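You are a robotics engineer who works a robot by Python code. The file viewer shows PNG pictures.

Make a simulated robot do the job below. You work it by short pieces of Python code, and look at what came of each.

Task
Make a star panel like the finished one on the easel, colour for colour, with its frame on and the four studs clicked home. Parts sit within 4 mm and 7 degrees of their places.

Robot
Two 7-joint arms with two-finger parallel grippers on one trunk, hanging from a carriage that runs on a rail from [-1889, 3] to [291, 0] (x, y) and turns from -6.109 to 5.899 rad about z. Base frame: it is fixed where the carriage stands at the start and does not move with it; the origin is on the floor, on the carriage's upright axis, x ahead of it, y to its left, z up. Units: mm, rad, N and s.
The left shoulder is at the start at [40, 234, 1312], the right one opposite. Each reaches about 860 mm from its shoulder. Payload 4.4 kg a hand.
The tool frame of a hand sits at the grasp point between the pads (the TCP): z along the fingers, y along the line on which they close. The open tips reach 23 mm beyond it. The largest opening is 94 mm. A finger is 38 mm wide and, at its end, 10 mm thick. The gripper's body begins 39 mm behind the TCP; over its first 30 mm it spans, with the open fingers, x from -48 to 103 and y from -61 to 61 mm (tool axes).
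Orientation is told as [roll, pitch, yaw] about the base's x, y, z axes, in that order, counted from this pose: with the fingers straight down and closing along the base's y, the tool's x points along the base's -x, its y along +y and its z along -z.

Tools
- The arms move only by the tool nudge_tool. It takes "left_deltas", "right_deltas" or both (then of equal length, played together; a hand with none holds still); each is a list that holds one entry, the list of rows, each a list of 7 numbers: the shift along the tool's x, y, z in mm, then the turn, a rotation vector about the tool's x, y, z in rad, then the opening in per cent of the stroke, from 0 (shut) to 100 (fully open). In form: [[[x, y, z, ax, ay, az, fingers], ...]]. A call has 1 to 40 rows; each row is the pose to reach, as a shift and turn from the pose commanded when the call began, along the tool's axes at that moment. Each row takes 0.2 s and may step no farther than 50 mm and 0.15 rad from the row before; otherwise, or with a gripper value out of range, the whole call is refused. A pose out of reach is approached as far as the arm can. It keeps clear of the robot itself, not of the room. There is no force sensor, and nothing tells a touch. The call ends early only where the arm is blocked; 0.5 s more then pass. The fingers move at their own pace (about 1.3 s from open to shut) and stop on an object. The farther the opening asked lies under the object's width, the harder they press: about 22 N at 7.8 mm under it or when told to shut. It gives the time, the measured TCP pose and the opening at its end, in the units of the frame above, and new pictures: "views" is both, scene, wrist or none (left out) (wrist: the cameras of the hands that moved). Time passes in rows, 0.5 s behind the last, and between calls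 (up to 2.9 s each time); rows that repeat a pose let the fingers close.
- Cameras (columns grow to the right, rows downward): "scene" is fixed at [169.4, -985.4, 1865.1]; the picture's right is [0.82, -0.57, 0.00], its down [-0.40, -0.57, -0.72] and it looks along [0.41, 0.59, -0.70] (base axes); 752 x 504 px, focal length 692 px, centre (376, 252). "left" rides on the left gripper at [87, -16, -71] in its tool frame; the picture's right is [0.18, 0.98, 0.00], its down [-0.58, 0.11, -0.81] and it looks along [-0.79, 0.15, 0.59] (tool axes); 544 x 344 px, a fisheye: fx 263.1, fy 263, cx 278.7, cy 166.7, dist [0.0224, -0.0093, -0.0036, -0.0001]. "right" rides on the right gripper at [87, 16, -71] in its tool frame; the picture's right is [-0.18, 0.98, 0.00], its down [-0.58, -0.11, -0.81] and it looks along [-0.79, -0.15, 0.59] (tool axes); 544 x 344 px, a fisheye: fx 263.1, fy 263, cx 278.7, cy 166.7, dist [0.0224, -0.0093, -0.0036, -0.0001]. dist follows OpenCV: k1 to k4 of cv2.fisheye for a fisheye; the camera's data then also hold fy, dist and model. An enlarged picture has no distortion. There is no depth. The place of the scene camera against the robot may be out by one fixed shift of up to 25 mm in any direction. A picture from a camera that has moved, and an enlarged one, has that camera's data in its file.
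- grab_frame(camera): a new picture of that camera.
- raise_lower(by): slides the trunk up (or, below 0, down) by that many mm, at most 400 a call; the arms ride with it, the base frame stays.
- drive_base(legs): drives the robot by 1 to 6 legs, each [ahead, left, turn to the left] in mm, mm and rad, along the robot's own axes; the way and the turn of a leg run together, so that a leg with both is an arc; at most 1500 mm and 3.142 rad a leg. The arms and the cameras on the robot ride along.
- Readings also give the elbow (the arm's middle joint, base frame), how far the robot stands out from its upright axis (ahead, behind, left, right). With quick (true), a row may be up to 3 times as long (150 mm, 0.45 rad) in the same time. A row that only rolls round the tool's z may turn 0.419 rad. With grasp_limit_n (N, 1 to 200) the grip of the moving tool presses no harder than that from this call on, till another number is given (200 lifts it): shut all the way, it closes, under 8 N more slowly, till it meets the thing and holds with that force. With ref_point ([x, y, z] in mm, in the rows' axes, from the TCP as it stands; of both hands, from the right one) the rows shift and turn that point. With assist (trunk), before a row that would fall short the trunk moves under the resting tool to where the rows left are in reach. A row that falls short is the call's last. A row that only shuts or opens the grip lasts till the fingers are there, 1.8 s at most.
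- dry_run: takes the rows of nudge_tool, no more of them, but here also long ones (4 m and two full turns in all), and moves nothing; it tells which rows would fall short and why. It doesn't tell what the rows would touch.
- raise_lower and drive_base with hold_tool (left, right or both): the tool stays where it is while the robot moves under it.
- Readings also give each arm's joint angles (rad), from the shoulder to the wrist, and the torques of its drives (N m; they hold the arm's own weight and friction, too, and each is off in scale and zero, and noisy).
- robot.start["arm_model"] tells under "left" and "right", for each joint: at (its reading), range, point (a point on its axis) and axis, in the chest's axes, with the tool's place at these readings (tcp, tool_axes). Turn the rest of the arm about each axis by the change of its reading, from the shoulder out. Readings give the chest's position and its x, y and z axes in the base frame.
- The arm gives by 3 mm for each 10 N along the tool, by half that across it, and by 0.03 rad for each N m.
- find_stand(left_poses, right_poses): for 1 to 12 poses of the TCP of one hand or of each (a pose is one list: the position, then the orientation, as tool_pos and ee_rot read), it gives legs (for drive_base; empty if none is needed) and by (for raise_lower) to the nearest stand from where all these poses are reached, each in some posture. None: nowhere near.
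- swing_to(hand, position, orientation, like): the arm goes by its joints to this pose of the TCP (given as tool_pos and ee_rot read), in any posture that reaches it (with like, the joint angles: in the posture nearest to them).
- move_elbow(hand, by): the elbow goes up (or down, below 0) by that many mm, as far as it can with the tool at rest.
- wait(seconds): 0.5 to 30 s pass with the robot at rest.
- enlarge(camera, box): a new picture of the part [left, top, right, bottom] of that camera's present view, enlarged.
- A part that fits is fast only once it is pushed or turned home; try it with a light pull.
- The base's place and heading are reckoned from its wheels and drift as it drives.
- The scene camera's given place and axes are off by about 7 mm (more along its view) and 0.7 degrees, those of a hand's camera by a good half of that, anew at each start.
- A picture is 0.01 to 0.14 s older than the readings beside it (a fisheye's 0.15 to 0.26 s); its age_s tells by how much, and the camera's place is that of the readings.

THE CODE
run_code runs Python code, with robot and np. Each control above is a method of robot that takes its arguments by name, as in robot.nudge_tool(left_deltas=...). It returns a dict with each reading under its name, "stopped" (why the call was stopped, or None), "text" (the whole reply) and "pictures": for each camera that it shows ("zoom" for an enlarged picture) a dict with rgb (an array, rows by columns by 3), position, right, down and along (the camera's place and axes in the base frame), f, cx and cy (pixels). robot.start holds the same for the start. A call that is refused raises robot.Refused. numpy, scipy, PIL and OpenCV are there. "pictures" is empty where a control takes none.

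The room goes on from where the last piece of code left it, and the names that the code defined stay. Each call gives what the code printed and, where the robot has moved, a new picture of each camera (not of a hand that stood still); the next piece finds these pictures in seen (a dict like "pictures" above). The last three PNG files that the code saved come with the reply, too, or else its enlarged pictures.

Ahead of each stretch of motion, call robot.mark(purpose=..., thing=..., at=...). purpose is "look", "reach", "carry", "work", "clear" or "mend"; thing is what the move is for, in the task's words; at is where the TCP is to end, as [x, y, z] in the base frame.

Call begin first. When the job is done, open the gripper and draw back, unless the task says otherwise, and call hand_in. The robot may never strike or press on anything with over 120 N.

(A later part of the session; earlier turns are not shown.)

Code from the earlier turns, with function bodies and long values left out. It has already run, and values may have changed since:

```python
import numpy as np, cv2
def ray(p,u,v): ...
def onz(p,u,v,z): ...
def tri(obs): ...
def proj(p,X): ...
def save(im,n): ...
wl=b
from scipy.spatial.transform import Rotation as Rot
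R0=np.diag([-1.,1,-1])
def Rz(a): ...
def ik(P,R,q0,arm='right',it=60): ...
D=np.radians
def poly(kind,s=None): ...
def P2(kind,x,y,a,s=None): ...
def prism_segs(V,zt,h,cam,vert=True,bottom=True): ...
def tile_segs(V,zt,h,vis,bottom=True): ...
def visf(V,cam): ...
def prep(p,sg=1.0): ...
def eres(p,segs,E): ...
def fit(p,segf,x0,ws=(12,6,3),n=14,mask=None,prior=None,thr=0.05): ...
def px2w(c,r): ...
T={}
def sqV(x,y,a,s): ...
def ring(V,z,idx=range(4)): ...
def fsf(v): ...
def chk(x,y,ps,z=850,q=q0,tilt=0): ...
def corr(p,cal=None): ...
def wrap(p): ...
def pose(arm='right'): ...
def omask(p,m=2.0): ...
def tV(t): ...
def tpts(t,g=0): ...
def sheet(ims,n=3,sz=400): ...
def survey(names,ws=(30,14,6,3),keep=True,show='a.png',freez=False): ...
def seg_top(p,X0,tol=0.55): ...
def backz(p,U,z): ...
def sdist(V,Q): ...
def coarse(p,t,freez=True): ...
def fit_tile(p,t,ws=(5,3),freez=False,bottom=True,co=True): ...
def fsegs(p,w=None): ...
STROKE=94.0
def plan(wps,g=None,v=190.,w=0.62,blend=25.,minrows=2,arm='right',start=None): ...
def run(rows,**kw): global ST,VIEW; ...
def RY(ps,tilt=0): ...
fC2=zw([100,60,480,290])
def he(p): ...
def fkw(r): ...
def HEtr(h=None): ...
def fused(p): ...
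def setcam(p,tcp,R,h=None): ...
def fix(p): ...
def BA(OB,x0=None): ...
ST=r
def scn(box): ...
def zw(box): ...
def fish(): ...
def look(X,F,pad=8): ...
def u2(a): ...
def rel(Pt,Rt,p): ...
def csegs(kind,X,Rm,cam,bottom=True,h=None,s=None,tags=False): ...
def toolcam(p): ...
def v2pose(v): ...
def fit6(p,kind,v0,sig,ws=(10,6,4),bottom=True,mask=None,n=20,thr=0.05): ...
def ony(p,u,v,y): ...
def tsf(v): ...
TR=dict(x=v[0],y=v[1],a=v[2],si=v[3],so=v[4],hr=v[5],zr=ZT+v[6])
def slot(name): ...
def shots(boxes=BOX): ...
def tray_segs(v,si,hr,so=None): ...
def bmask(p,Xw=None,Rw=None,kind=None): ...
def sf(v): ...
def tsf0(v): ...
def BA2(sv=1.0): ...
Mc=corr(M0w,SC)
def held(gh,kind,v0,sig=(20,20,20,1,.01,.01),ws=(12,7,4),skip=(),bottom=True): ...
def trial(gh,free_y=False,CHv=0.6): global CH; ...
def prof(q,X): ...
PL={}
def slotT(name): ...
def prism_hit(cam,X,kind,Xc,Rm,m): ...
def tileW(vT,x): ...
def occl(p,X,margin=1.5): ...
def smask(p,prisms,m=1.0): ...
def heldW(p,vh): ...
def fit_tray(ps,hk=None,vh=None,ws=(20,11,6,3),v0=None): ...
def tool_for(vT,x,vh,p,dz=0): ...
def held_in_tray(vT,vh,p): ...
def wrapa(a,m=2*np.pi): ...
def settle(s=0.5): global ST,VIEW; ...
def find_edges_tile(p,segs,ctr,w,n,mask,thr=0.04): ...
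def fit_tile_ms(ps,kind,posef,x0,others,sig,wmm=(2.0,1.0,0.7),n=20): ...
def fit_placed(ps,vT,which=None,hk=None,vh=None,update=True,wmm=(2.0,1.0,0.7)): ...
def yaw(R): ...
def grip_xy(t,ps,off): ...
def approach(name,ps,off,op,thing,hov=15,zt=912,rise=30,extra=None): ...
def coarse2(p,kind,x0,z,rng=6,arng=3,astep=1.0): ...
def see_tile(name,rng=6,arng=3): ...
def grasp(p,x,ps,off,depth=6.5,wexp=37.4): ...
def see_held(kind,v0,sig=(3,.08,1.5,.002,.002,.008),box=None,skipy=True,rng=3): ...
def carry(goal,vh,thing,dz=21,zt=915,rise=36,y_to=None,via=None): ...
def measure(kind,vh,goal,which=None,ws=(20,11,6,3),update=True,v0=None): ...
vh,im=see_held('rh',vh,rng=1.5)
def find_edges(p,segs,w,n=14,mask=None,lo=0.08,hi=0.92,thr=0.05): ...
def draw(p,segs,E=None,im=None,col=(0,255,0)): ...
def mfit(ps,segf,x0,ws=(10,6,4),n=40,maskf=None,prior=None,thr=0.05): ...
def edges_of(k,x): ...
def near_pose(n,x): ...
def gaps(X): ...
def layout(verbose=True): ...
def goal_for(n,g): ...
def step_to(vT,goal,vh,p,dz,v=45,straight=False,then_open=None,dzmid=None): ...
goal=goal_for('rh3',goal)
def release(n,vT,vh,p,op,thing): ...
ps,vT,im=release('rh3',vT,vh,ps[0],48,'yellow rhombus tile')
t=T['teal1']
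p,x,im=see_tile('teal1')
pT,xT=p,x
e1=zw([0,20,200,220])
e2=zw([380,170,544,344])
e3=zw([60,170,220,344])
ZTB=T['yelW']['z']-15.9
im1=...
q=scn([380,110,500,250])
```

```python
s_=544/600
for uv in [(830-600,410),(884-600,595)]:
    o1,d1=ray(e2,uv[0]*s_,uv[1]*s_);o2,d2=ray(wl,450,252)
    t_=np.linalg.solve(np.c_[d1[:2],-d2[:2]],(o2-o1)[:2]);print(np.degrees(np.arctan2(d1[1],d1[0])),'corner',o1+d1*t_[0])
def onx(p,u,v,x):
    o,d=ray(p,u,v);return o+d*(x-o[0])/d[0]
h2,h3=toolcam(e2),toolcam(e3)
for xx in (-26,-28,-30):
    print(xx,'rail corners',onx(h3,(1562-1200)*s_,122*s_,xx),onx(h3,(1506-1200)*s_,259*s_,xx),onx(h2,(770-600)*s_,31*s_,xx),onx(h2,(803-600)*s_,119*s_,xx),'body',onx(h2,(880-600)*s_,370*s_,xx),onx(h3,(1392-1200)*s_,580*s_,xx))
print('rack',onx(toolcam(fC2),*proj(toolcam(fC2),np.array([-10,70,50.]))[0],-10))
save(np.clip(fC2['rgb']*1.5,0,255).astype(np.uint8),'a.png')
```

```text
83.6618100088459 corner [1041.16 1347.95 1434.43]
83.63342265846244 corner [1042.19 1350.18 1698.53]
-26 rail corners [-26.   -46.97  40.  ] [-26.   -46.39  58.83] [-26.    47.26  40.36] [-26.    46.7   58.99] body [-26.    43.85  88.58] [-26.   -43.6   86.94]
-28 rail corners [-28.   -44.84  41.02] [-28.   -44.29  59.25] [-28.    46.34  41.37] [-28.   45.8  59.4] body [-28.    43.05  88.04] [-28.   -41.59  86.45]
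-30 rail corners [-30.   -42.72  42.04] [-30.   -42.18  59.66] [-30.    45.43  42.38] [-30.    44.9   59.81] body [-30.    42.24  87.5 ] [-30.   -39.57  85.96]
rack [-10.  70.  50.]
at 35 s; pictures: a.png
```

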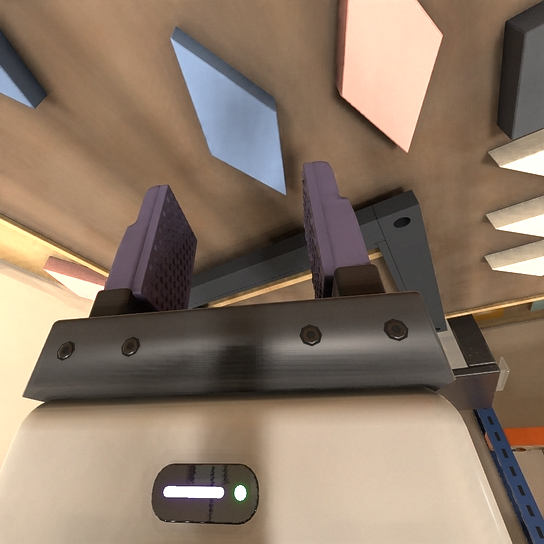

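```python
e4=zw([20,0,140,70]);e5=zw([90,0,230,170])
def sub(M,X,r=110,s=3):
    u=proj(M,X)[0].astype(int);q=dict(M);q.pop('_g',None)
    q.update(rgb=cv2.resize(M['rgb'][u[1]-r:u[1]+r,u[0]-r:u[0]+r],None,fx=s,fy=s,interpolation=cv2.INTER_CUBIC),f=M['f']*s,cx=(M['cx']-u[0]+r)*s,cy=(M['cy']-u[1]+r)*s);return q
sq_=sub(Mc,np.array([960,-262,830.]),91)
def rimsegs(v):
    xo,xi,zt,zm,yo,yi,a=v;Rm=Rz(a);c=np.array([960,-150,0.])
    S=[([xo,yo,zt],[xo,60,zt]),([xi,yi,zt],[xi,60,zt]),([xi,yi,zm],[xi,60,zm]),([800,yi,zt],[xi,yi,zt]),([800,yo,zt],[xo,yo,zt])]
    return [(Rm@(np.array(A)-c)+c,Rm@(np.array(B)-c)+c) for A,B in S]
vr=[966,960,832.5,827.4,-270,-264,0]
save(sheet([draw(q,rimsegs(vr)) for q in (e4,e5,sq_)],3,600),'a.png')
```

```text
at 35 s; pictures: a.png
```

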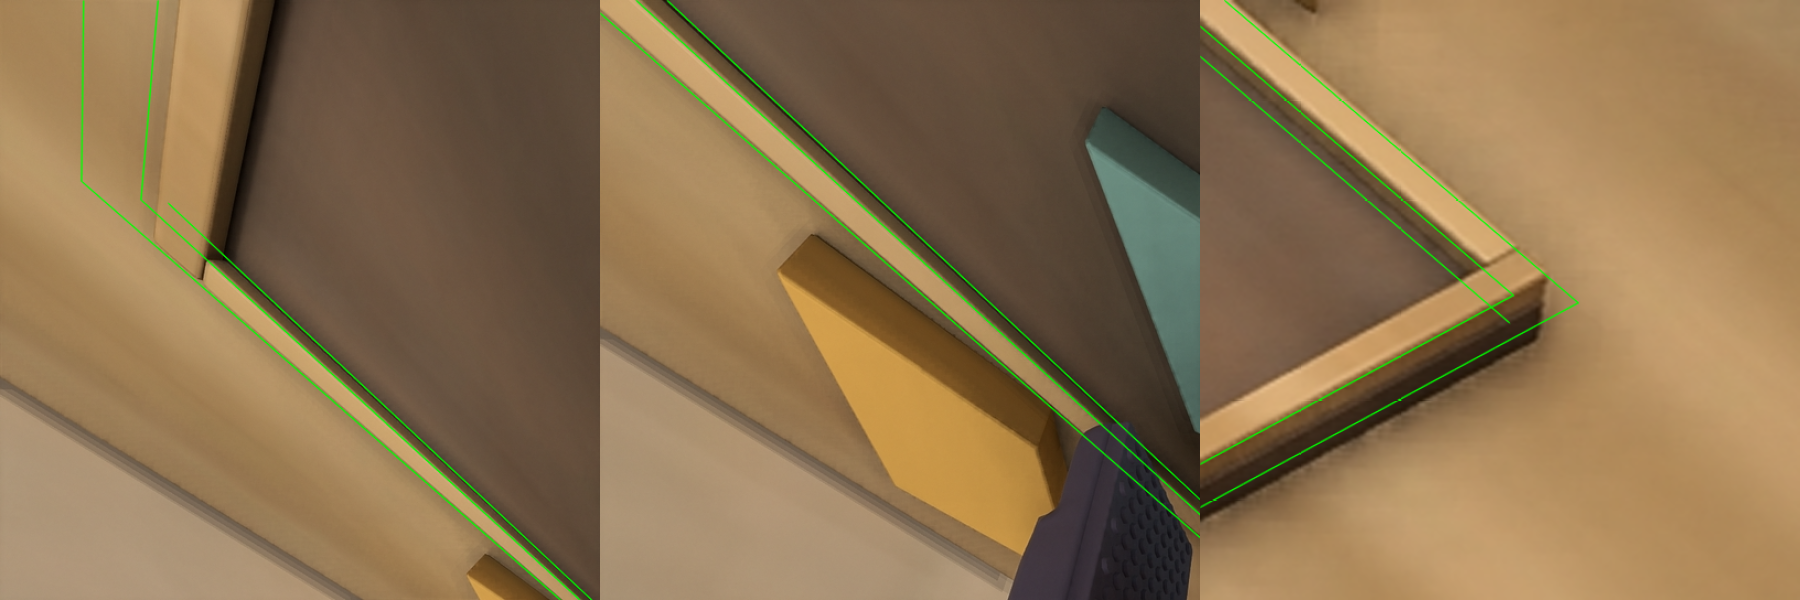

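```python
s6=546/600
A=tri([(e4,154*s_,239*s_),(sq_,346*s6,277*s6)]);print('rim corner',A)
for z in (828,830,832,834): print(z,onz(e4,154*s_,239*s_,z),onz(sq_,346*s6,277*s6,z))
o_,d_=ray(sq_,338*s6,338*s6);X=onz(sq_,346*s6,277*s6,831);tt=np.linalg.norm((X-o_)[:2])/np.linalg.norm(d_[:2]);print('height',831-(o_+d_*tt)[2])
t=T['yelW'];v=coarse2(e5,'rh',np.array([t['x'],t['y'],t['a']]),t['z'])
xy_,Es,sg,info,cnt=fit_tile_ms([e5],'rh',lambda x:(np.r_[x[0],x[1],x[3]],Rz(x[2])),[v[0],v[1],v[2],t['z']],[],[3,3,.05,5.0],wmm=(2,1.2,.8));print(xy_,np.degrees(xy_[2]),info,'teal',xT)
vr=[965.5,959.5,831.5,827,-262,-256,0]
def sf(v): S=rimsegs([v[0],v[0]-6,v[1],v[2],v[3],v[3]+6,v[4]]);return S
v,Es,info=mfit([e4,e5],sf,[965.5,831.5,827,-262,0],ws=(12,6,4),maskf=lambda p:smask(p,[]),prior=lambda v:[(v[2]-(xT[3]-15.9))/0.1]);print(v,info)
save(sheet([draw(q,sf(v),E) for q,E in zip((e4,e5),Es)]+[draw(e5,sg)],3,600),'a.png')
```

```text
rim corner (array([ 966.4, -263.1,  831.2]), [0.3, 0.3])
828 [ 968.51 -264.77  828.  ] [ 969.23 -260.72  828.  ]
830 [ 966.92 -263.67  830.  ] [ 967.7  -262.13  830.  ]
832 [ 965.33 -262.56  832.  ] [ 966.17 -263.54  832.  ]
834 [ 963.75 -261.45  834.  ] [ 964.64 -264.94  834.  ]
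height 11.343048043085446
[ 996.63 -148.73    1.3   834.94] 74.24638704094386 0:4/0.11 1:20/0.00 2:20/0.01 3:11/-0.04 teal [ 915.5  -131.45    1.57  843.36]
[ 966.72  830.82  827.46 -262.41   -0.  ] 0:21/0.1 1:22/-0.2 2:24/0.0 3:4/2.6 4:5/-0.3
at 35 s; pictures: a.png
```

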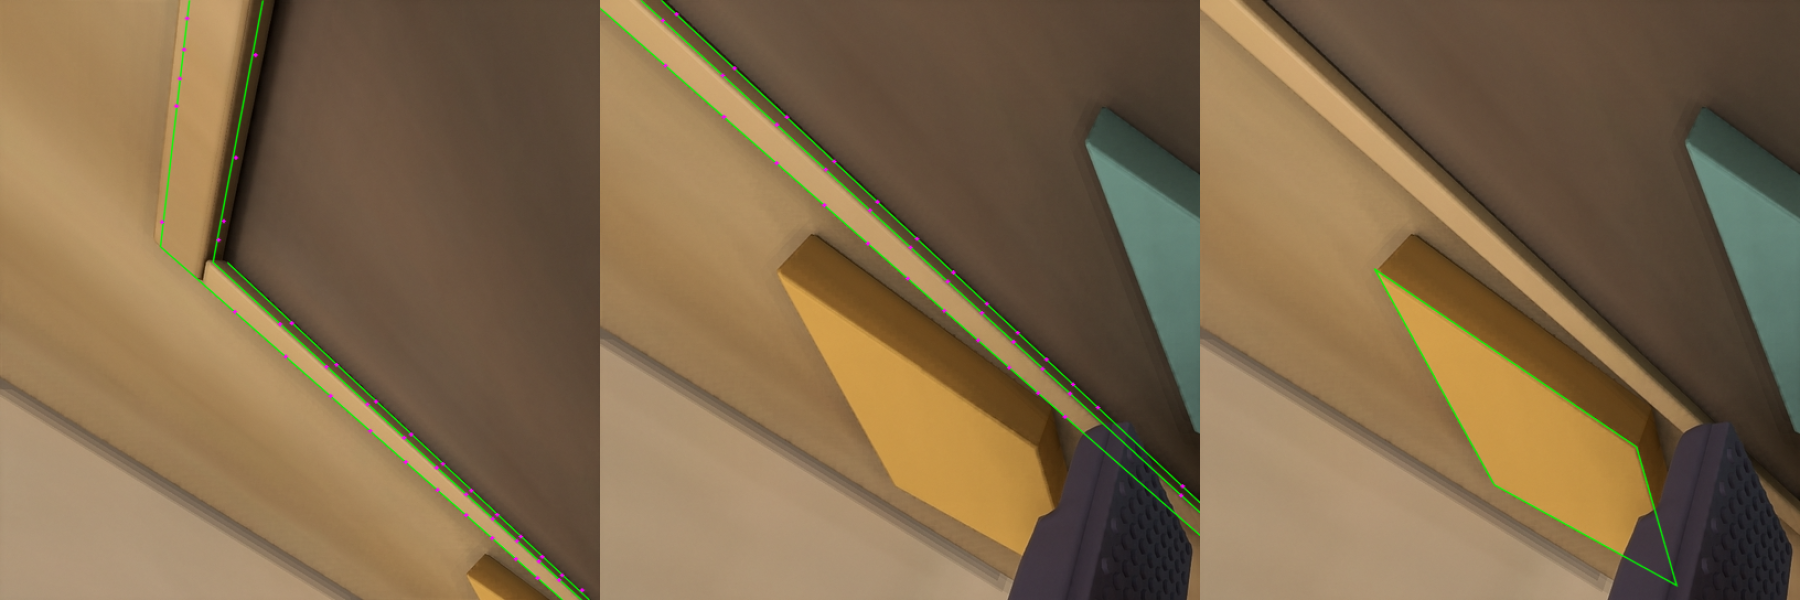

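```python
def set_down(n,goal,vh,thing,so_dir,so=1.0,op=48):
    k=n[:2]
    ps,vT,im=measure(k,vh,goal)
    goal=goal_for(n,goal)
    step_to(vT,goal+np.r_[so*u2(so_dir),0],vh,ps[0],1.6);settle()
    ps,vT,im=measure(k,vh,goal,v0=vT);goal=goal_for(n,goal)
    for it in range(2):
        step_to(vT,goal,vh,ps[0],0.35);settle()
        ps,vT,im=measure(k,vh,goal,v0=vT,which=[])
        x,dz,tl=held_in_tray(vT,vh,ps[0]);err=np.linalg.norm(P2(k,*x)-P2(k,*goal),axis=1).max()
        print('corner err %.2f'%err)
        if err<0.75 and dz<1.2: return ps,vT,im,True
    return ps,vT,im,False
p,x=pT,xT
grasp(p,x,x[2]-np.pi/8,13)
vh,im=see_held('rh',[-13,0,-16.3,np.pi/8,0,0]);save(im,'a.png')
goal=slotT('rh2')
carry(goal+np.r_[1.5*u2(D(45)),0],vh,'teal rhombus tile')
vh,im=see_held('rh',vh,rng=1.5)
ps,vT,im,ok=set_down('rh2',goal,vh,'teal rhombus tile',D(45));save(im,'b.png');print(ok)
```

```text
rows 5 stopped None tcp [920.6, -117.1, 857.8] rot [-0.34  0.06 67.21] w 37.4 q [0.674, 0.806, -0.965, 1.377, 1.016, -1.356, -0.288] chest z 1310.6
held [-13.48  -0.   -14.44] [22.52  0.01  0.11] 1:24/0.01 2:24/-0.01 3:24/-0.01
rows 15 stopped None tcp [639.9, -435.3, 886.9] rot [ 0.17 -0.06 91.73] w 37.4 q [0.059, 1.772, -1.332, 2.058, 0.845, -0.403, -0.342] chest z 1311.9
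settled 40.8 [640.2, -435.4, 887.1] [ 0.17 -0.06 91.73] 37.4 [0.059, 1.772, -1.33, 2.058, 0.846, -0.403, -0.344]
held [-13.32   0.   -14.67] [22.53  0.02  0.04] 1:24/-0.01 2:24/0.01 3:24/-0.01
tray [ 661.3  -494.95  844.61] [ 1.97 -0.07 -0.01] 0:19/0.6 1:33/0.0 3:38/0.1 4:19/-0.2 5:22/0.8 7:42/0.8 8:27/-0.1 9:33/-0.2 11:28/-0.4
  rh4 off slot [-0.88 -0.62] 0.27 deg | moved [-0.01 -0.34] 0:19/0.00 1:10/0.12 3:12/0.32 
  rh3 off slot [ 0.38 -0.46] -0.44 deg | moved [ 0.07 -0.2 ] 0:20/0.11 1:22/0.06 2:24/0.07 3:27/0.06 
held err [ 1.37 -1.27] -0.17 deg height 19.92 tilt [ 0.19 -0.15]
min gap of free slots 0.71 {'rh0': 1.1, 'rh1': 1.08, 'rh2': 1.05, 'rh5': 1.08, 'rh6': 1.08, 'rh7': 1.1, 'sq0': 1.12, 'sq1': 1.08, 'sq2': 0.71, 'sq3': 1.12, 'tr0': 1.04, 'tr1': 1.01, 'tr2': 1.01, 'tr3': 1.02}
rh2 aim off slot [-0.05  0.01] -0.17
rows 5 stopped None tcp [639.8, -432.6, 868.8] rot [-0.17 -0.4  91.67] w 37.4 q [0.063, 1.724, -1.342, 2.019, 0.805, -0.4, -0.314] chest z 1311.9
settled 42.6 [639.8, -432.5, 868.8] [-0.17 -0.4  91.67] 37.4 [0.063, 1.724, -1.342, 2.019, 0.805, -0.4, -0.316]
tray [ 660.65 -494.22  845.13] [ 1.93 -0.12 -0.06] 0:24/0.4 1:33/-0.0 3:29/0.1 4:22/-0.2 5:19/0.8 7:32/0.5 8:27/-0.2 9:35/-0.2 11:21/-0.6
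  rh4 off slot [-0.97 -0.53] 0.09 deg | moved [-0.09  0.09] 0:26/0.01 1:9/0.26 3:15/0.34 
  rh3 off slot [ 0.41 -0.46] -0.42 deg | moved [ 0.03 -0.  ] 0:22/0.05 1:26/0.04 2:26/0.05 3:42/0.02 
held err [1.23 0.23] -0.02 deg height 1.77 tilt [-0.25 -0.37]
min gap of free slots 0.83 {'rh0': 1.1, 'rh1': 1.08, 'rh2': 1.05, 'rh5': 1.09, 'rh6': 1.09, 'rh7': 1.1, 'sq0': 1.12, 'sq1': 1.08, 'sq2': 0.83, 'sq3': 1.12, 'tr0': 1.04, 'tr1': 1.01, 'tr2': 0.95, 'tr3': 1.05}
rh2 aim off slot [-0.05  0.05] -0.16
rows 2 stopped None tcp [638.6, -431.4, 869.0] rot [-0.17  0.29 91.73] w 37.4 q [0.068, 1.719, -1.347, 2.026, 0.777, -0.419, -0.288] chest z 1311.9
settled 43.7 [638.7, -431.7, 869.1] [-0.17  0.29 91.73] 37.4 [0.068, 1.719, -1.347, 2.025, 0.777, -0.419, -0.288]
tray [ 661.06 -494.47  845.32] [ 1.93 -0.14  0.02] 0:24/0.5 1:33/0.0 3:29/0.1 4:22/-0.1 5:17/0.3 7:32/0.5 8:27/-0.2 9:35/-0.1 11:20/-0.6
held err [0.41 1.18] -0.00 deg height 0.89 tilt [-0.08  0.28]
corner err 1.25
rows 2 stopped None tcp [639.1, -433.2, 867.6] rot [ 0.23  0.11 91.62] w 37.4 q [0.059, 1.719, -1.342, 2.018, 0.806, -0.408, -0.316] chest z 1311.9
settled 44.7 [639.2, -433.1, 867.7] [ 0.23  0.11 91.62] 37.4 [0.059, 1.721, -1.34, 2.018, 0.806, -0.408, -0.316]
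tray [ 661.6  -494.55  845.04] [ 1.89 -0.18 -0.01] 0:25/0.3 1:33/-0.0 3:28/0.0 4:23/-0.2 5:20/0.4 7:32/0.5 8:27/-0.2 9:35/-0.1 11:21/-0.5
held err [-0.13 -0.46] -0.01 deg height 0.61 tilt [ 0.19 -0.13]
corner err 0.49
True
at 45 s; pictures: scene, right, a.png, b.png
```

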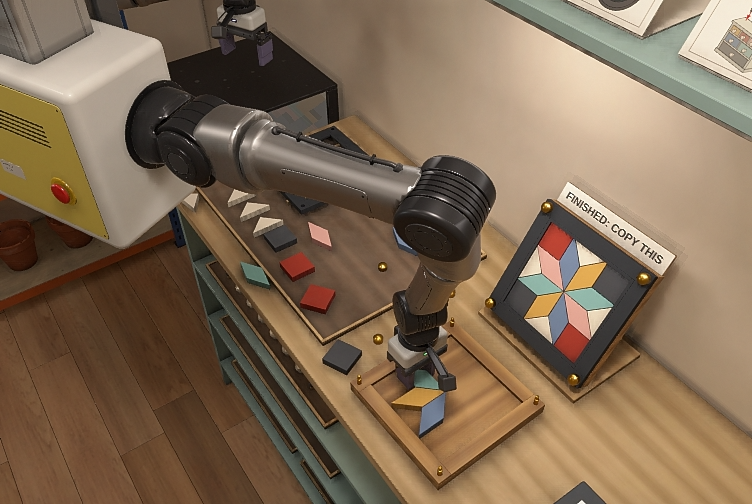

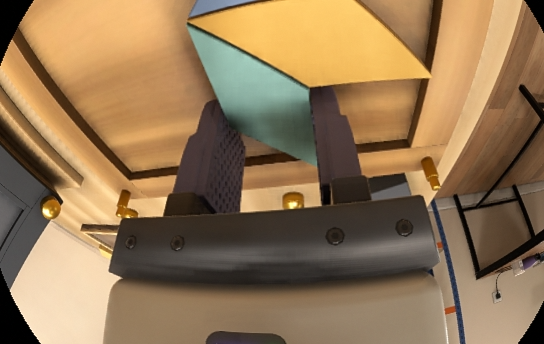

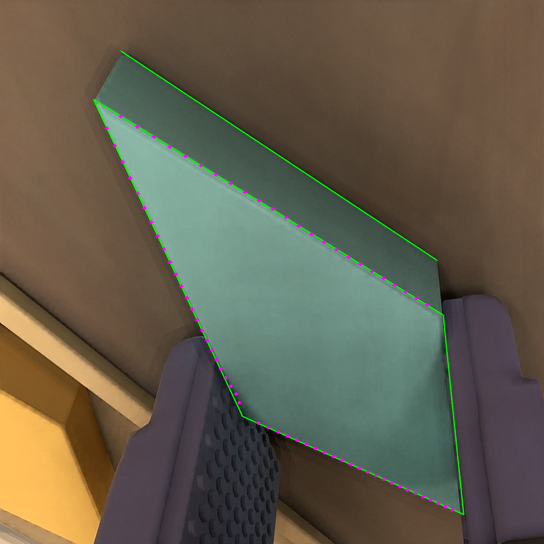

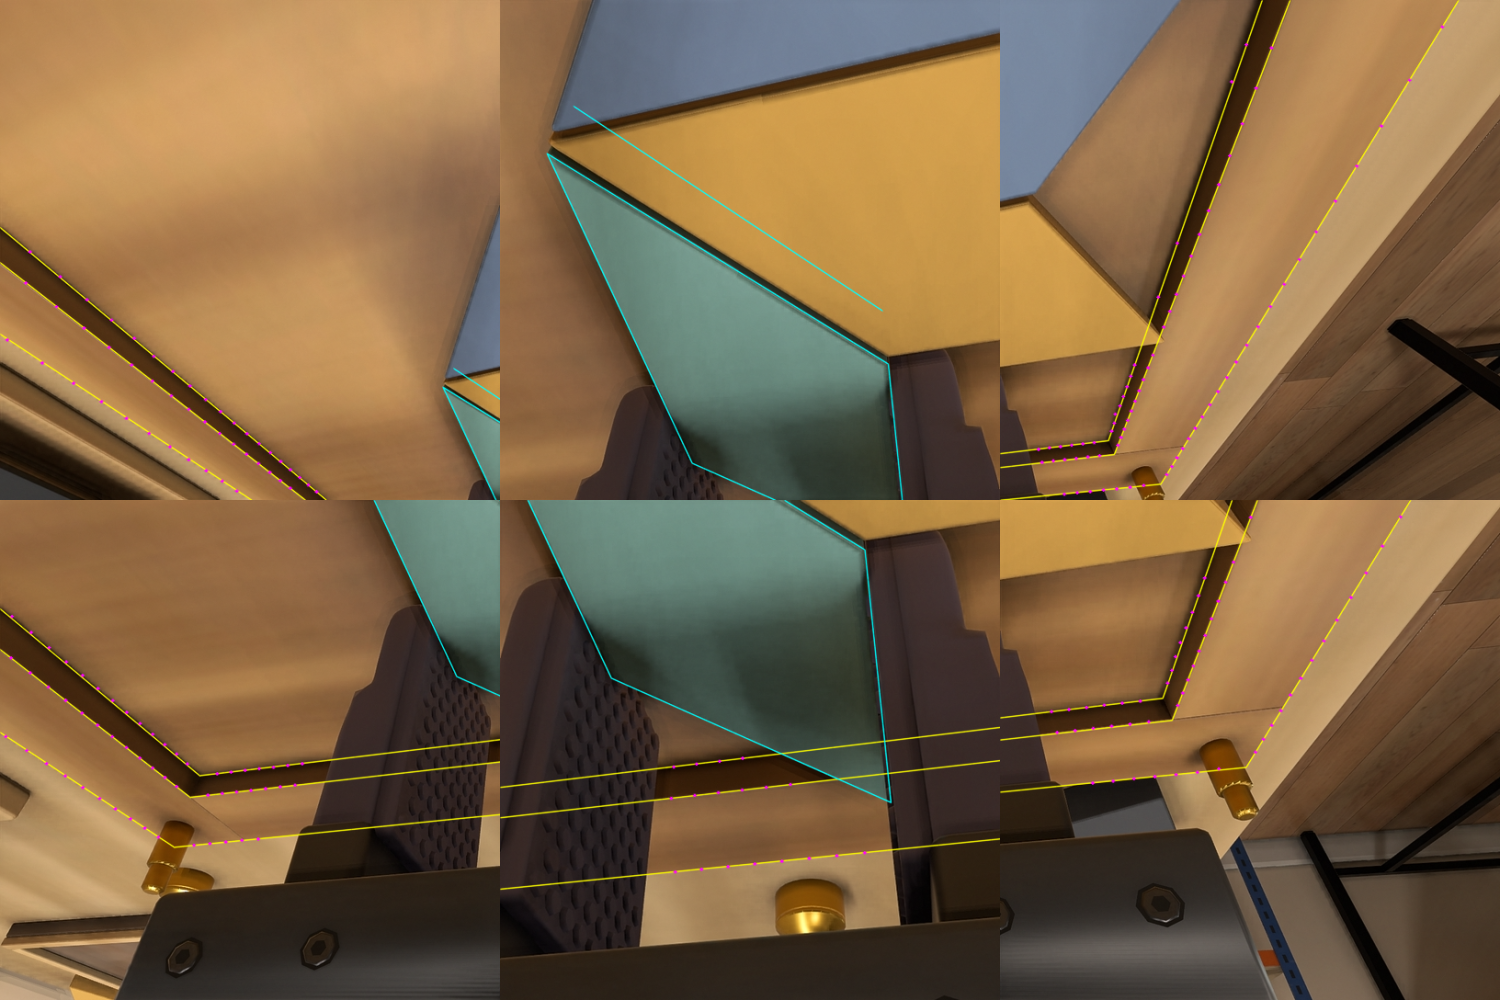

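```python
def step_to(vT,goal,vh,p,dz,v=45,then_open=None,dzmid=None,tilt_tol=0.7,g=0,gain=1.0):
    def tgt(dz):
        Pt,Rt=tool_for(vT,goal,vh,p,dz);rv=Rot.from_matrix(Rt@p['R'].T).as_rotvec()
        if np.linalg.norm(rv[:2])<D(tilt_tol):
            Xh,_=v2pose(vh);Xs=Pt+Rt@R0@Xh;Rt=Rz(rv[2] if abs(rv[2])>D(0.15) else 0)@p['R'];Pt=Xs-Rt@R0@Xh
        return rel(Pt,Rt,p)
    w=[tgt(dz)]
    if dzmid is not None: w=[tgt(dzmid)]+w
    rows=plan(w,g=g,v=v,minrows=2,blend=1)
    if then_open: rows.append(rows[-1][:6]+[then_open/STROKE*100])
    run(rows)
def grasp(p,x,ps,off,depth=6.5,wexp=37.4,side=0):
    xy=x[:2]+off*u2(ps)+side*u2(ps+np.pi/2);Rt=RY(ps);rv=Rot.from_matrix(Rt@p['R'].T).as_rotvec()
    if np.linalg.norm(rv[:2])<D(0.5): Rt=Rz(rv[2])@p['R']
    Pt,Rt=rel(np.r_[xy,x[3]+22.8-depth],Rt,p)
    rows=plan([(Pt,Rt)],g=ST['right_gripper_width'],v=70,minrows=3);rows.append(rows[-1][:6]+[0])
    run(rows)
    assert abs(ST['right_gripper_width']-wexp)<2.2,'grip width'
ps,vT,im=release('rh2',vT,vh,ps[0],47,'teal rhombus tile')
t=T['pink1'];approach('pink1',t['a']-np.pi/8,13,47,'pink rhombus tile')
p,x,im=see_tile('pink1');save(im,'a.png')
```

```text
rows 1 stopped None tcp [639.3, -433.1, 867.7] rot [ 0.23  0.11 91.62] w 46.6 q [0.061, 1.719, -1.342, 2.018, 0.806, -0.408, -0.316] chest z 1311.9
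tray [ 661.58 -494.6   845.04] [ 1.88 -0.19 -0.01] 0:22/0.3 1:33/-0.0 3:28/0.0 4:19/-0.1 5:20/0.6 7:32/0.7 8:23/-0.2 9:35/-0.1 11:21/-0.6
  rh4 off slot [-0.87 -0.57] 0.17 deg | moved [ 0.1  -0.04] 0:25/0.01 1:9/0.18 3:17/0.36 
  rh3 off slot [ 0.44 -0.45] -0.42 deg | moved [0.03 0.  ] 0:23/0.03 1:27/0.03 2:28/0.05 3:42/0.02 
  rh2 off slot [ 0.  -0.4] -0.21 deg | moved [0.18 0.02] 0:32/-0.02 1:29/0.03 2:60/-0.00 3:27/0.01 
rows 16 stopped None tcp [699.1, 4.2, 882.3] rot [ 0.06 -0.29 67.78] w 46.6 q [0.539, 0.7, -1.117, 2.002, 0.782, -1.593, 0.363] chest z 1311.6
settled 49.6 [698.9, 3.9, 882.2] [ 0.06 -0.29 67.78] 46.6 [0.539, 0.702, -1.117, 2.002, 0.78, -1.592, 0.363]
pink1 seen d [1.27 1.06] da 0.04 dz -0.39 0:20/-0.01 1:20/0.01 2:20/0.00 3:20/0.00
at 50 s; pictures: scene, right, a.png
```

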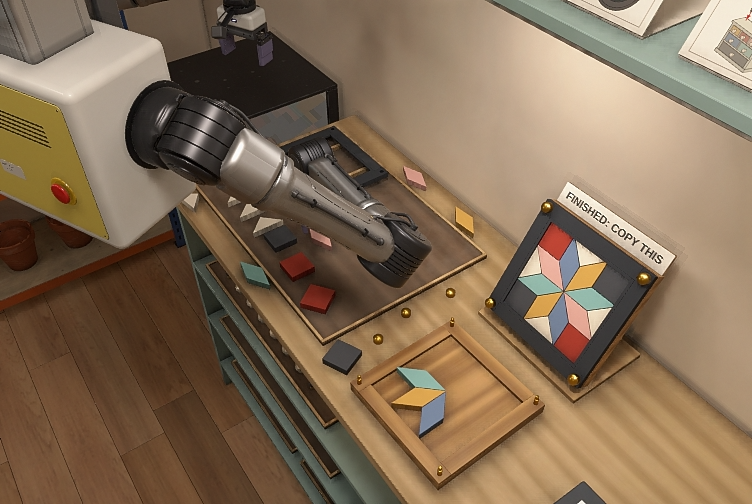

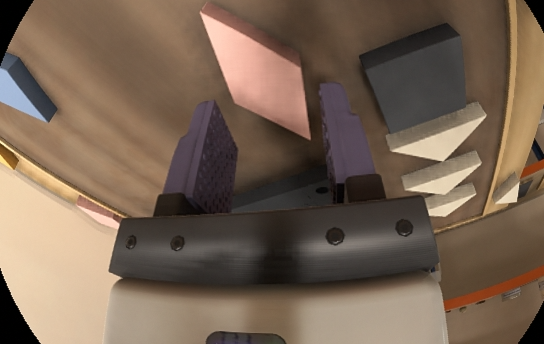

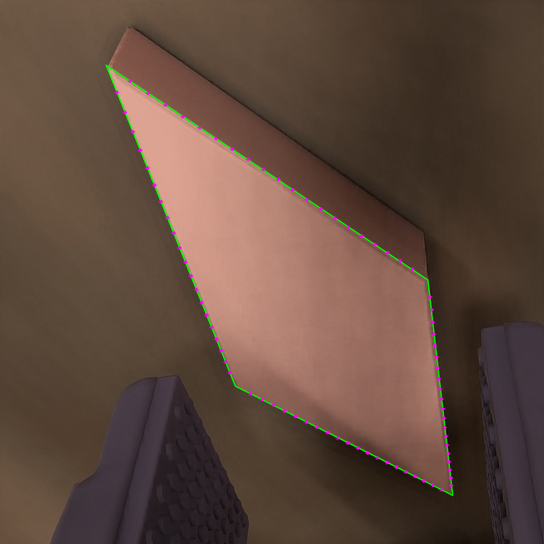

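```python
def set_down(n,goal,vh,thing,so_dir,so=0.7):
    k=n[:2]
    ps,vT,im=measure(k,vh,goal)
    goal=goal_for(n,goal)
    step_to(vT,goal+np.r_[so*u2(so_dir),0],vh,ps[0],2.2);settle()
    ps,vT,im=measure(k,vh,goal,v0=vT);goal=goal_for(n,goal)
    step_to(vT,goal,vh,ps[0],0.3);settle()
    ps,vT,im=measure(k,vh,goal,v0=vT,which=[])
    x,dz,tl=held_in_tray(vT,vh,ps[0]);err=np.linalg.norm(P2(k,*x)-P2(k,*goal),axis=1).max()
    print('corner err %.2f'%err)
    return ps,vT,im,goal,(err<0.9 and dz<1.5)
TR.update(x=661.2,y=-494.8,zr=844.9)
grasp(p,x,x[2]-np.pi/8,13,depth=6.0)
vh,im=see_held('rh',[-13,0,-16.5,np.pi/8,0,0]);save(im,'a.png')
goal=slotT('rh1')
carry(goal+np.r_[1.0*u2(D(0)),0],vh,'pink rhombus tile')
vh,im=see_held('rh',vh,rng=1.5)
ps,vT,im,goal,ok=set_down('rh1',goal,vh,'pink rhombus tile',D(0));save(im,'b.png');print(ok)
```

```text
rows 5 stopped None tcp [703.1, 8.4, 860.2] rot [ 0.06 -0.23 67.38] w 37.8 q [0.525, 0.675, -1.129, 1.932, 0.754, -1.548, 0.344] chest z 1311.6
held [-14.5    0.   -15.93] [22.54 -0.    0.36] 1:24/0.01 2:24/-0.01 3:24/-0.01
rows 16 stopped None tcp [689.9, -438.3, 889.9] rot [-0.06 -0.4  47.21] w 37.8 q [0.024, 1.754, -1.185, 1.957, 1.162, -0.436, 0.138] chest z 1311.7
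settled 56.0 [689.7, -438.2, 889.9] [ 0.06 -0.4  47.21] 37.8 [0.024, 1.754, -1.185, 1.957, 1.161, -0.436, 0.14]
held [-14.36   0.03 -16.1 ] [22.56 -0.01  0.23] 1:24/-0.01 2:24/0.00 3:24/-0.02
tray [ 660.44 -494.42  844.73] [ 1.94 -0.07 -0.02] 0:35/0.4 1:3/-0.4 2:20/-0.0 3:40/-0.1 4:35/-0.1 5:1/0.3 6:21/0.8 7:47/1.6 8:43/-0.2 10:10/-0.8 11:29/-0.6
  rh4 off slot [-1.41 -0.71] 0.04 deg | moved [-0.55 -0.14] 0:9/0.01 3:21/0.01 WEAK
  rh3 off slot [ 0.48 -0.59] -0.27 deg | moved [ 0.03 -0.14] 1:10/0.04 2:18/0.01 3:10/0.03 
  rh2 off slot [ 0.19 -0.55] -0.23 deg | moved [ 0.19 -0.15] 0:20/0.07 1:21/0.05 2:23/0.04 3:26/0.08 
held err [ 0.65 -3.66] 0.37 deg height 21.16 tilt [ 0.02 -0.22]
min gap of free slots 0.78 {'rh0': 1.1, 'rh1': 0.97, 'rh5': 1.09, 'rh6': 1.09, 'rh7': 1.1, 'sq0': 1.06, 'sq1': 1.22, 'sq2': 0.78, 'sq3': 1.12, 'tr0': 1.05, 'tr1': 1.03, 'tr2': 0.99, 'tr3': 1.04}
rh1 aim off slot [0.13 0.32] 0.01
rows 5 stopped None tcp [689.1, -434.1, 870.3] rot [ 0.   -0.46 46.7 ] w 37.8 q [0.026, 1.698, -1.185, 1.925, 1.11, -0.454, 0.183] chest z 1311.7
settled 57.7 [689.1, -434.1, 870.3] [ 0.   -0.23 46.7 ] 37.8 [0.026, 1.698, -1.185, 1.925, 1.11, -0.454, 0.185]
tray [ 660.67 -495.47  845.04] [ 1.97 -0.13  0.08] 0:35/0.2 1:1/-0.9 2:12/-0.1 3:29/-0.1 4:32/-0.1 6:14/0.4 7:32/1.5 8:35/-0.1 10:4/-1.1 11:19/-0.6
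  rh4 off slot [-1.3 -0.6] 0.04 deg | moved [-0.43 -0.03] 0:17/-0.00 3:18/0.01 WEAK
  rh3 off slot [ 0.48 -0.56] -0.38 deg | moved [-0.    0.03] 1:18/0.02 2:24/-0.01 3:9/0.04 
  rh2 off slot [ 0.21 -0.65] -0.18 deg | moved [ 0.02 -0.1 ] 0:20/-0.02 1:26/-0.01 3:36/0.02 
held err [0.22 1.36] -0.21 deg height 2.13 tilt [-0.07 -0.16]
min gap of free slots 0.78 {'rh0': 1.1, 'rh1': 0.97, 'rh5': 1.09, 'rh6': 1.09, 'rh7': 1.1, 'sq0': 1.05, 'sq1': 1.21, 'sq2': 0.78, 'sq3': 1.12, 'tr0': 1.05, 'tr1': 1.05, 'tr2': 0.99, 'tr3': 1.04}
rh1 aim off slot [0.15 0.4 ] 0.04
rows 2 stopped None tcp [688.1, -432.7, 869.9] rot [ 0.11 -0.34 46.7 ] w 37.8 q [0.026, 1.695, -1.185, 1.922, 1.112, -0.452, 0.18] chest z 1311.7
settled 58.8 [688.1, -432.7, 869.6] [ 0.11 -0.34 46.7 ] 37.8 [0.026, 1.695, -1.185, 1.922, 1.112, -0.452, 0.18]
tray [ 660.09 -494.31  845.36] [ 1.93 -0.11  0.04] 0:39/0.3 1:1/0.3 2:11/-0.2 3:28/0.0 4:33/-0.1 5:1/0.2 6:14/0.3 7:32/0.4 8:35/-0.3 10:4/-1.0 11:18/-0.5
held err [0.08 1.14] -0.15 deg height 0.71 tilt [ 0.01 -0.25]
corner err 1.19
False
at 59 s; pictures: scene, right, a.png, b.png
```

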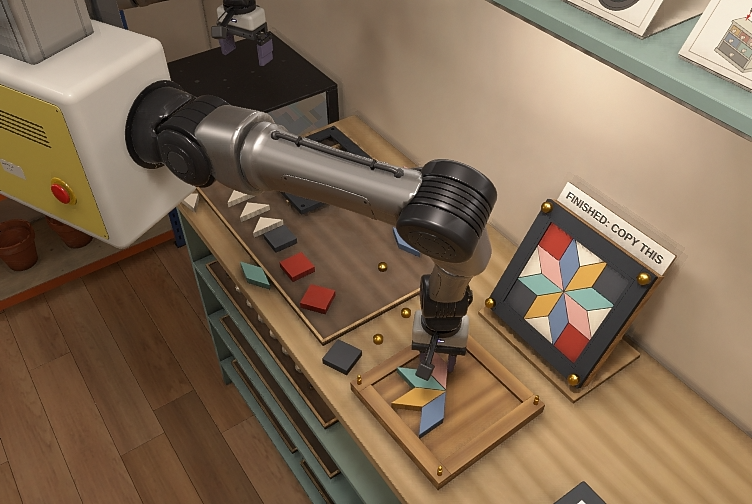

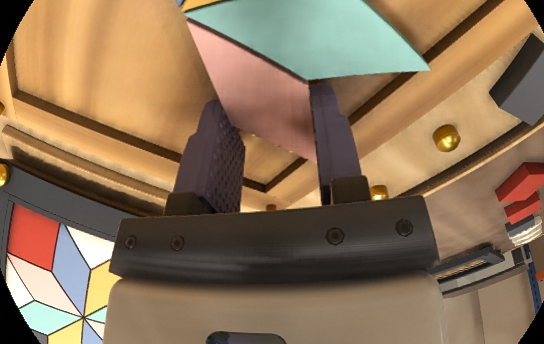

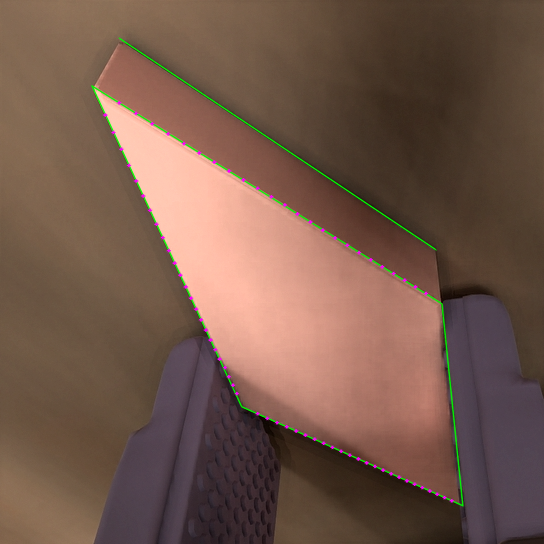

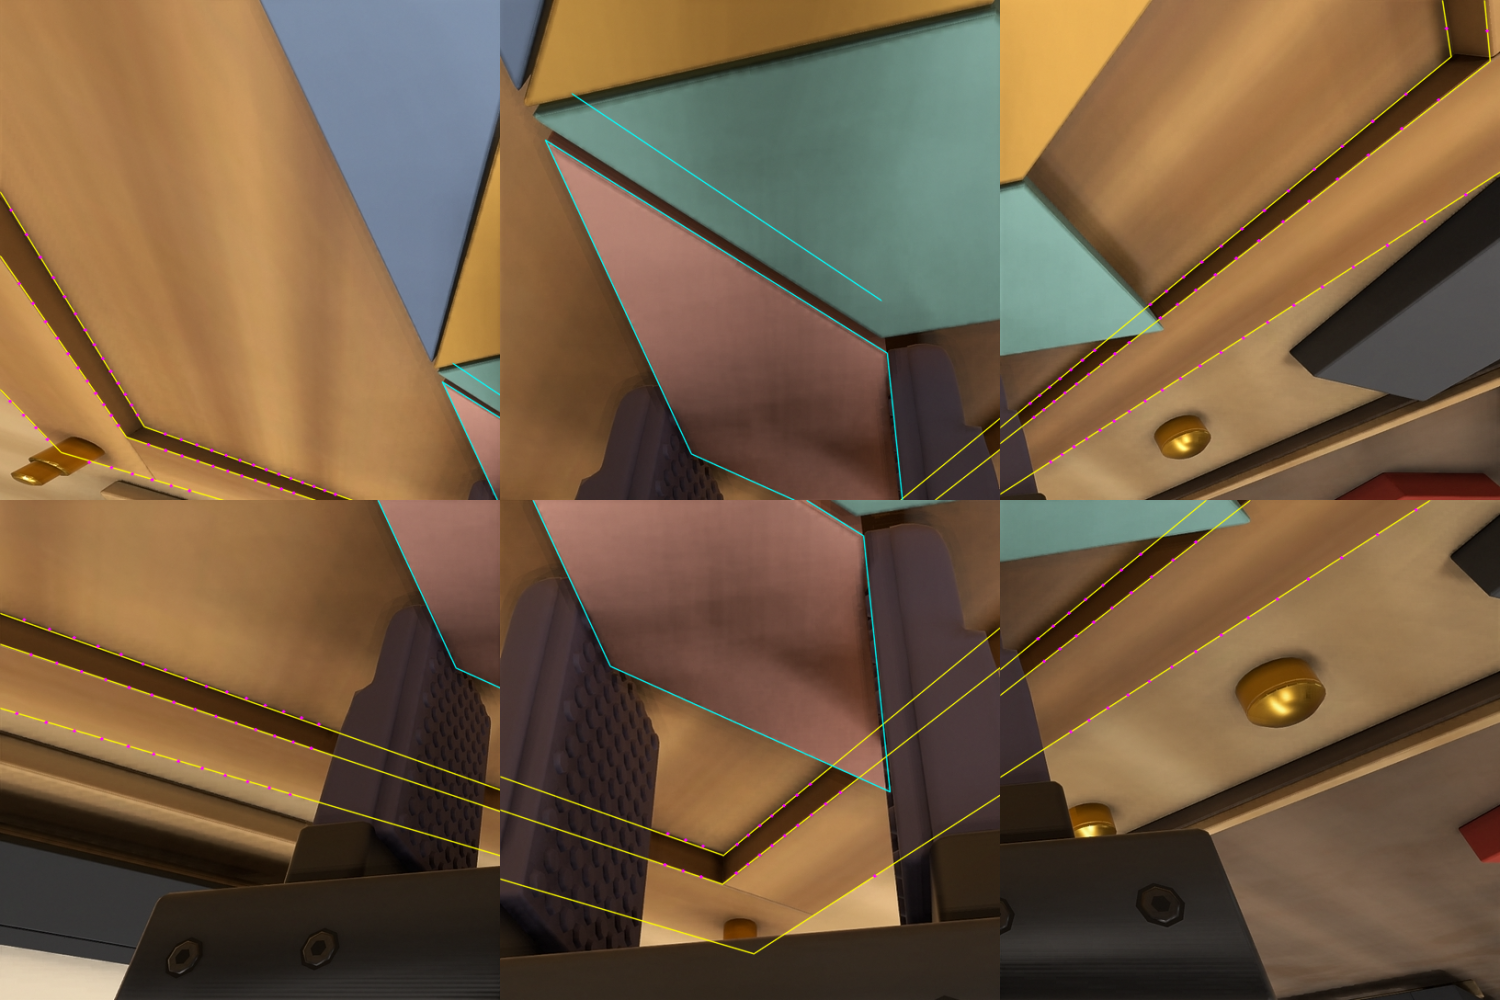

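```python
def trim(n,goal,vh,ps,vT,dz=0.3):
    k=n[:2];step_to(vT,goal,vh,ps[0],dz);settle()
    ps,vT,im=measure(k,vh,goal,v0=vT,which=[])
    x,dz,tl=held_in_tray(vT,vh,ps[0]);err=np.linalg.norm(P2(k,*x)-P2(k,*goal),axis=1).max();print('corner err %.2f'%err)
    return ps,vT,im,(err<0.9 and dz<1.5)
ps,vT,im,ok=trim('rh1',goal,vh,ps,vT,0.5)
if ok:
    ps,vT,im=release('rh1',vT,vh,ps[0],47,'pink rhombus tile')
    t=T['blue1'];approach('blue1',t['a']-np.pi/8,13,47,'blue rhombus tile')
    p,x,im=see_tile('blue1')
save(im,'a.png')
```

```text
rows 2 stopped None tcp [688.2, -436.0, 867.7] rot [ 0.11 -0.34 46.7 ] w 37.8 q [0.024, 1.695, -1.185, 1.918, 1.117, -0.449, 0.173] chest z 1311.7
settled 59.9 [688.1, -436.2, 867.7] [ 0.11 -0.34 46.7 ] 37.8 [0.024, 1.696, -1.185, 1.918, 1.117, -0.449, 0.173]
tray [ 660.29 -494.83  844.1 ] [ 1.91 -0.12  0.03] 0:36/0.2 1:2/0.2 2:12/-0.1 3:27/-0.0 4:30/-0.1 5:2/0.1 6:15/0.3 7:31/1.1 8:35/-0.2 10:4/-0.8 11:18/-0.4
held err [ 0.06 -0.5 ] -0.13 deg height 0.51 tilt [ 0.03 -0.23]
corner err 0.56
rows 1 stopped None tcp [688.1, -436.2, 867.7] rot [ 0.11 -0.34 46.7 ] w 46.7 q [0.024, 1.696, -1.185, 1.918, 1.117, -0.449, 0.173] chest z 1311.7
tray [ 660.25 -494.74  844.05] [ 1.91 -0.13  0.03] 0:33/0.2 1:2/0.1 2:12/-0.1 3:28/0.0 4:30/-0.0 5:2/0.2 6:15/0.3 7:32/1.6 8:35/-0.3 10:4/-0.8 11:17/-0.5
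  rh4 off slot [-1.3  -0.85] 0.11 deg | moved [-0.43 -0.28] 0:17/0.00 3:18/0.01 WEAK
  rh3 off slot [ 0.44 -0.75] -0.35 deg | moved [-0.04 -0.19] 1:18/0.01 2:27/0.00 3:9/0.03 
  rh2 off slot [ 0.06 -0.68] -0.19 deg | moved [-0.15 -0.04] 0:22/-0.01 1:27/0.00 2:26/0.01 3:40/-0.01 
  rh1 off slot [ 0.52 -0.19] -0.22 deg | moved [ 0.31 -0.09] 0:33/0.41 1:28/0.03 2:59/0.00 3:29/0.05 
rows 13 stopped None tcp [848.1, -119.1, 881.8] rot [ 0.    0.11 67.67] w 46.7 q [0.564, 0.92, -0.946, 1.702, 0.993, -1.41, -0.098] chest z 1312.3
settled 64.5 [848.1, -119.3, 881.8] [ 0.    0.11 67.67] 46.7 [0.564, 0.92, -0.946, 1.702, 0.993, -1.41, -0.098]
blue1 seen d [-0.97  1.91] da -0.09 dz -0.29 0:20/0.01 1:20/0.01 2:20/0.00 3:20/-0.00
at 64 s; pictures: scene, right, a.png
```

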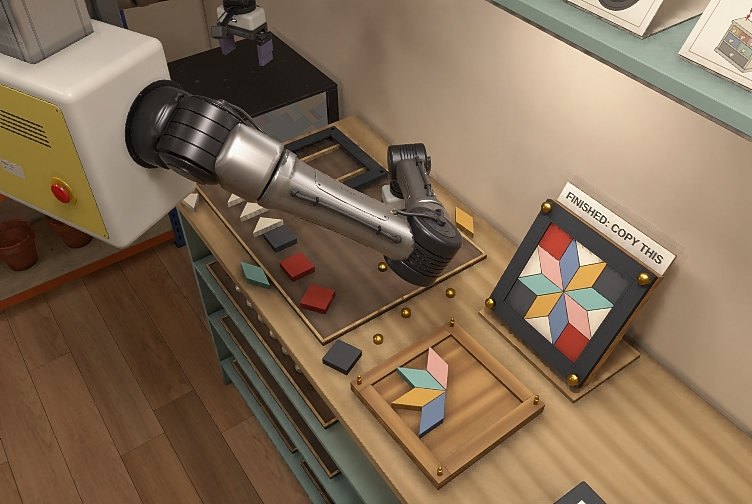

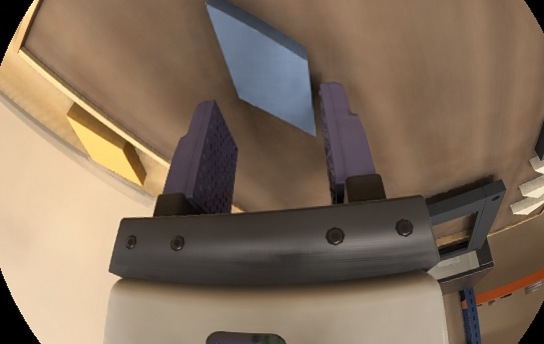

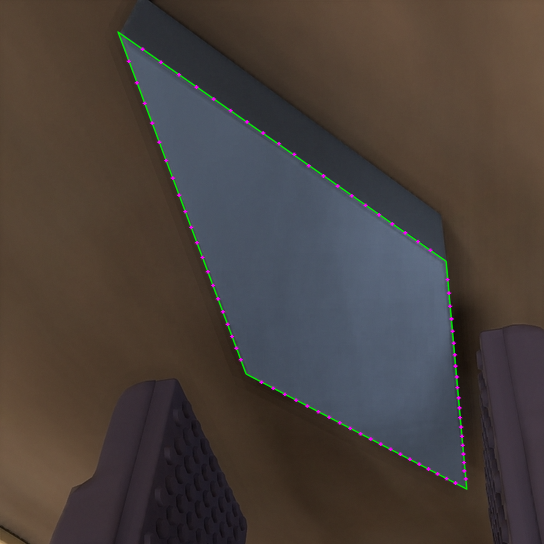

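```python
grasp(p,x,x[2]-np.pi/8,13,depth=6.0)
vh,im=see_held('rh',[-13,0,-16.5,np.pi/8,0,0]);save(im,'a.png')
goal=slotT('rh0')
carry(goal+np.r_[1.0*u2(D(-45)),0],vh,'blue rhombus tile')
vh,im=see_held('rh',vh,rng=1.5)
ps,vT,im,goal,ok=set_down('rh0',goal,vh,'blue rhombus tile',D(-45),so=0.4)
if not ok: ps,vT,im,ok=trim('rh0',goal,vh,ps,vT,0.4)
save(im,'b.png');print(ok)
```

```text
rows 5 stopped None tcp [847.7, -118.7, 859.9] rot [ 0.    0.11 67.38] w 37.7 q [0.546, 0.895, -0.956, 1.651, 0.97, -1.372, -0.108] chest z 1312.3
held [-12.86   0.   -16.63] [22.49  0.01 -0.26] 1:24/0.01 2:24/-0.00 3:24/-0.01
rows 14 stopped None tcp [720.9, -473.6, 890.6] rot [-0.34  0.    2.06] w 37.7 q [-0.033, 1.744, -1.101, 1.806, 1.464, -0.435, 0.607] chest z 1312.3
settled 70.7 [720.8, -473.7, 890.7] [-0.34  0.    2.06] 37.7 [-0.033, 1.744, -1.101, 1.806, 1.464, -0.435, 0.606]
held [-12.83   0.01 -16.7 ] [22.49  0.01 -0.38] 1:24/-0.01 2:24/0.05 3:24/-0.00
tray [ 659.87 -494.99  845.38] [ 1.96 -0.01  0.12] 0:31/0.0 2:39/0.1 3:19/0.0 4:29/0.2 6:42/0.2 7:22/0.9 8:33/-0.2 10:29/-0.6 11:26/-0.4
  rh4 off slot [-1.46 -0.36] -0.19 deg | moved [-0.6   0.21] 0:21/0.02 2:7/0.18 3:22/0.01 
  rh3 off slot [ 0.11 -0.38] -0.39 deg | moved [-0.33  0.37] 1:21/0.00 2:12/0.00 WEAK
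  rh2 off slot [-0.19 -0.54] -0.06 deg | moved [-0.25  0.14] 1:12/0.03 2:15/0.01 3:9/0.05 
  rh1 off slot [ 0.36 -0.05] -0.26 deg | moved [-0.16  0.14] 0:20/0.07 1:19/0.05 2:24/0.05 3:22/0.06 
held err [ 1.03 -0.96] 0.15 deg height 20.81 tilt [-0.41 -0.34]
min gap of free slots 0.70 {'rh0': 1.08, 'rh5': 1.09, 'rh6': 1.11, 'rh7': 1.09, 'sq0': 0.84, 'sq1': 1.02, 'sq2': 0.92, 'sq3': 1.12, 'tr0': 1.02, 'tr1': 1.26, 'tr2': 0.7, 'tr3': 1.07}
rh0 aim off slot [0.49 0.03] -0.12
rows 5 stopped None tcp [722.8, -472.0, 873.1] rot [-0.29  0.    1.6 ] w 37.7 q [-0.037, 1.696, -1.096, 1.768, 1.433, -0.44, 0.627] chest z 1312.3
settled 72.3 [722.7, -471.9, 872.9] [-0.29  0.    1.6 ] 37.7 [-0.037, 1.696, -1.098, 1.768, 1.433, -0.44, 0.627]
tray [ 660.43 -494.45  845.78] [2.02 0.03 0.14] 0:32/-0.0 2:31/0.0 3:24/0.1 4:30/0.1 6:34/0.2 7:21/0.8 8:34/-0.1 10:22/-0.7 11:26/-0.4
  rh4 off slot [-1.45 -0.42] -0.12 deg | moved [ 0.01 -0.06] 0:19/0.01 2:6/0.07 3:20/0.00 
  rh3 off slot [ 0.09 -0.43] -0.38 deg | moved [-0.35  0.32] 1:20/0.00 2:18/0.01 WEAK
  rh2 off slot [-0.22 -0.58] -0.14 deg | moved [-0.03 -0.04] 1:18/0.02 2:26/-0.00 3:9/0.06 
  rh1 off slot [ 0.29 -0.08] -0.25 deg | moved [-0.07 -0.03] 0:21/0.03 1:26/0.04 2:25/0.04 3:38/0.02 
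held err [ 0.51 -0.28] -0.24 deg height 2.80 tilt [-0.43 -0.35]
min gap of free slots 0.73 {'rh0': 1.08, 'rh5': 1.09, 'rh6': 1.1, 'rh7': 1.09, 'sq0': 0.88, 'sq1': 1.01, 'sq2': 0.9, 'sq3': 1.12, 'tr0': 1.02, 'tr1': 1.25, 'tr2': 0.73, 'tr3': 1.07}
rh0 aim off slot [0.45 0.03] -0.11
rows 2 stopped None tcp [721.8, -473.1, 871.5] rot [-0.29  0.    1.6 ] w 37.7 q [-0.038, 1.693, -1.098, 1.768, 1.424, -0.438, 0.634] chest z 1312.3
settled 73.5 [721.6, -473.1, 871.4] [-0.29  0.    1.6 ] 37.7 [-0.038, 1.693, -1.098, 1.768, 1.424, -0.438, 0.634]
tray [ 659.96 -495.7   845.96] [2.   0.02 0.14] 0:33/-0.0 2:30/0.0 3:23/0.1 4:28/0.1 6:34/0.2 7:20/1.5 8:35/-0.1 10:21/-0.8 11:24/-0.5
held err [-0.32  0.45] -0.24 deg height 1.27 tilt [-0.43 -0.35]
corner err 0.76
True
at 74 s; pictures: scene, right, a.png, b.png
```

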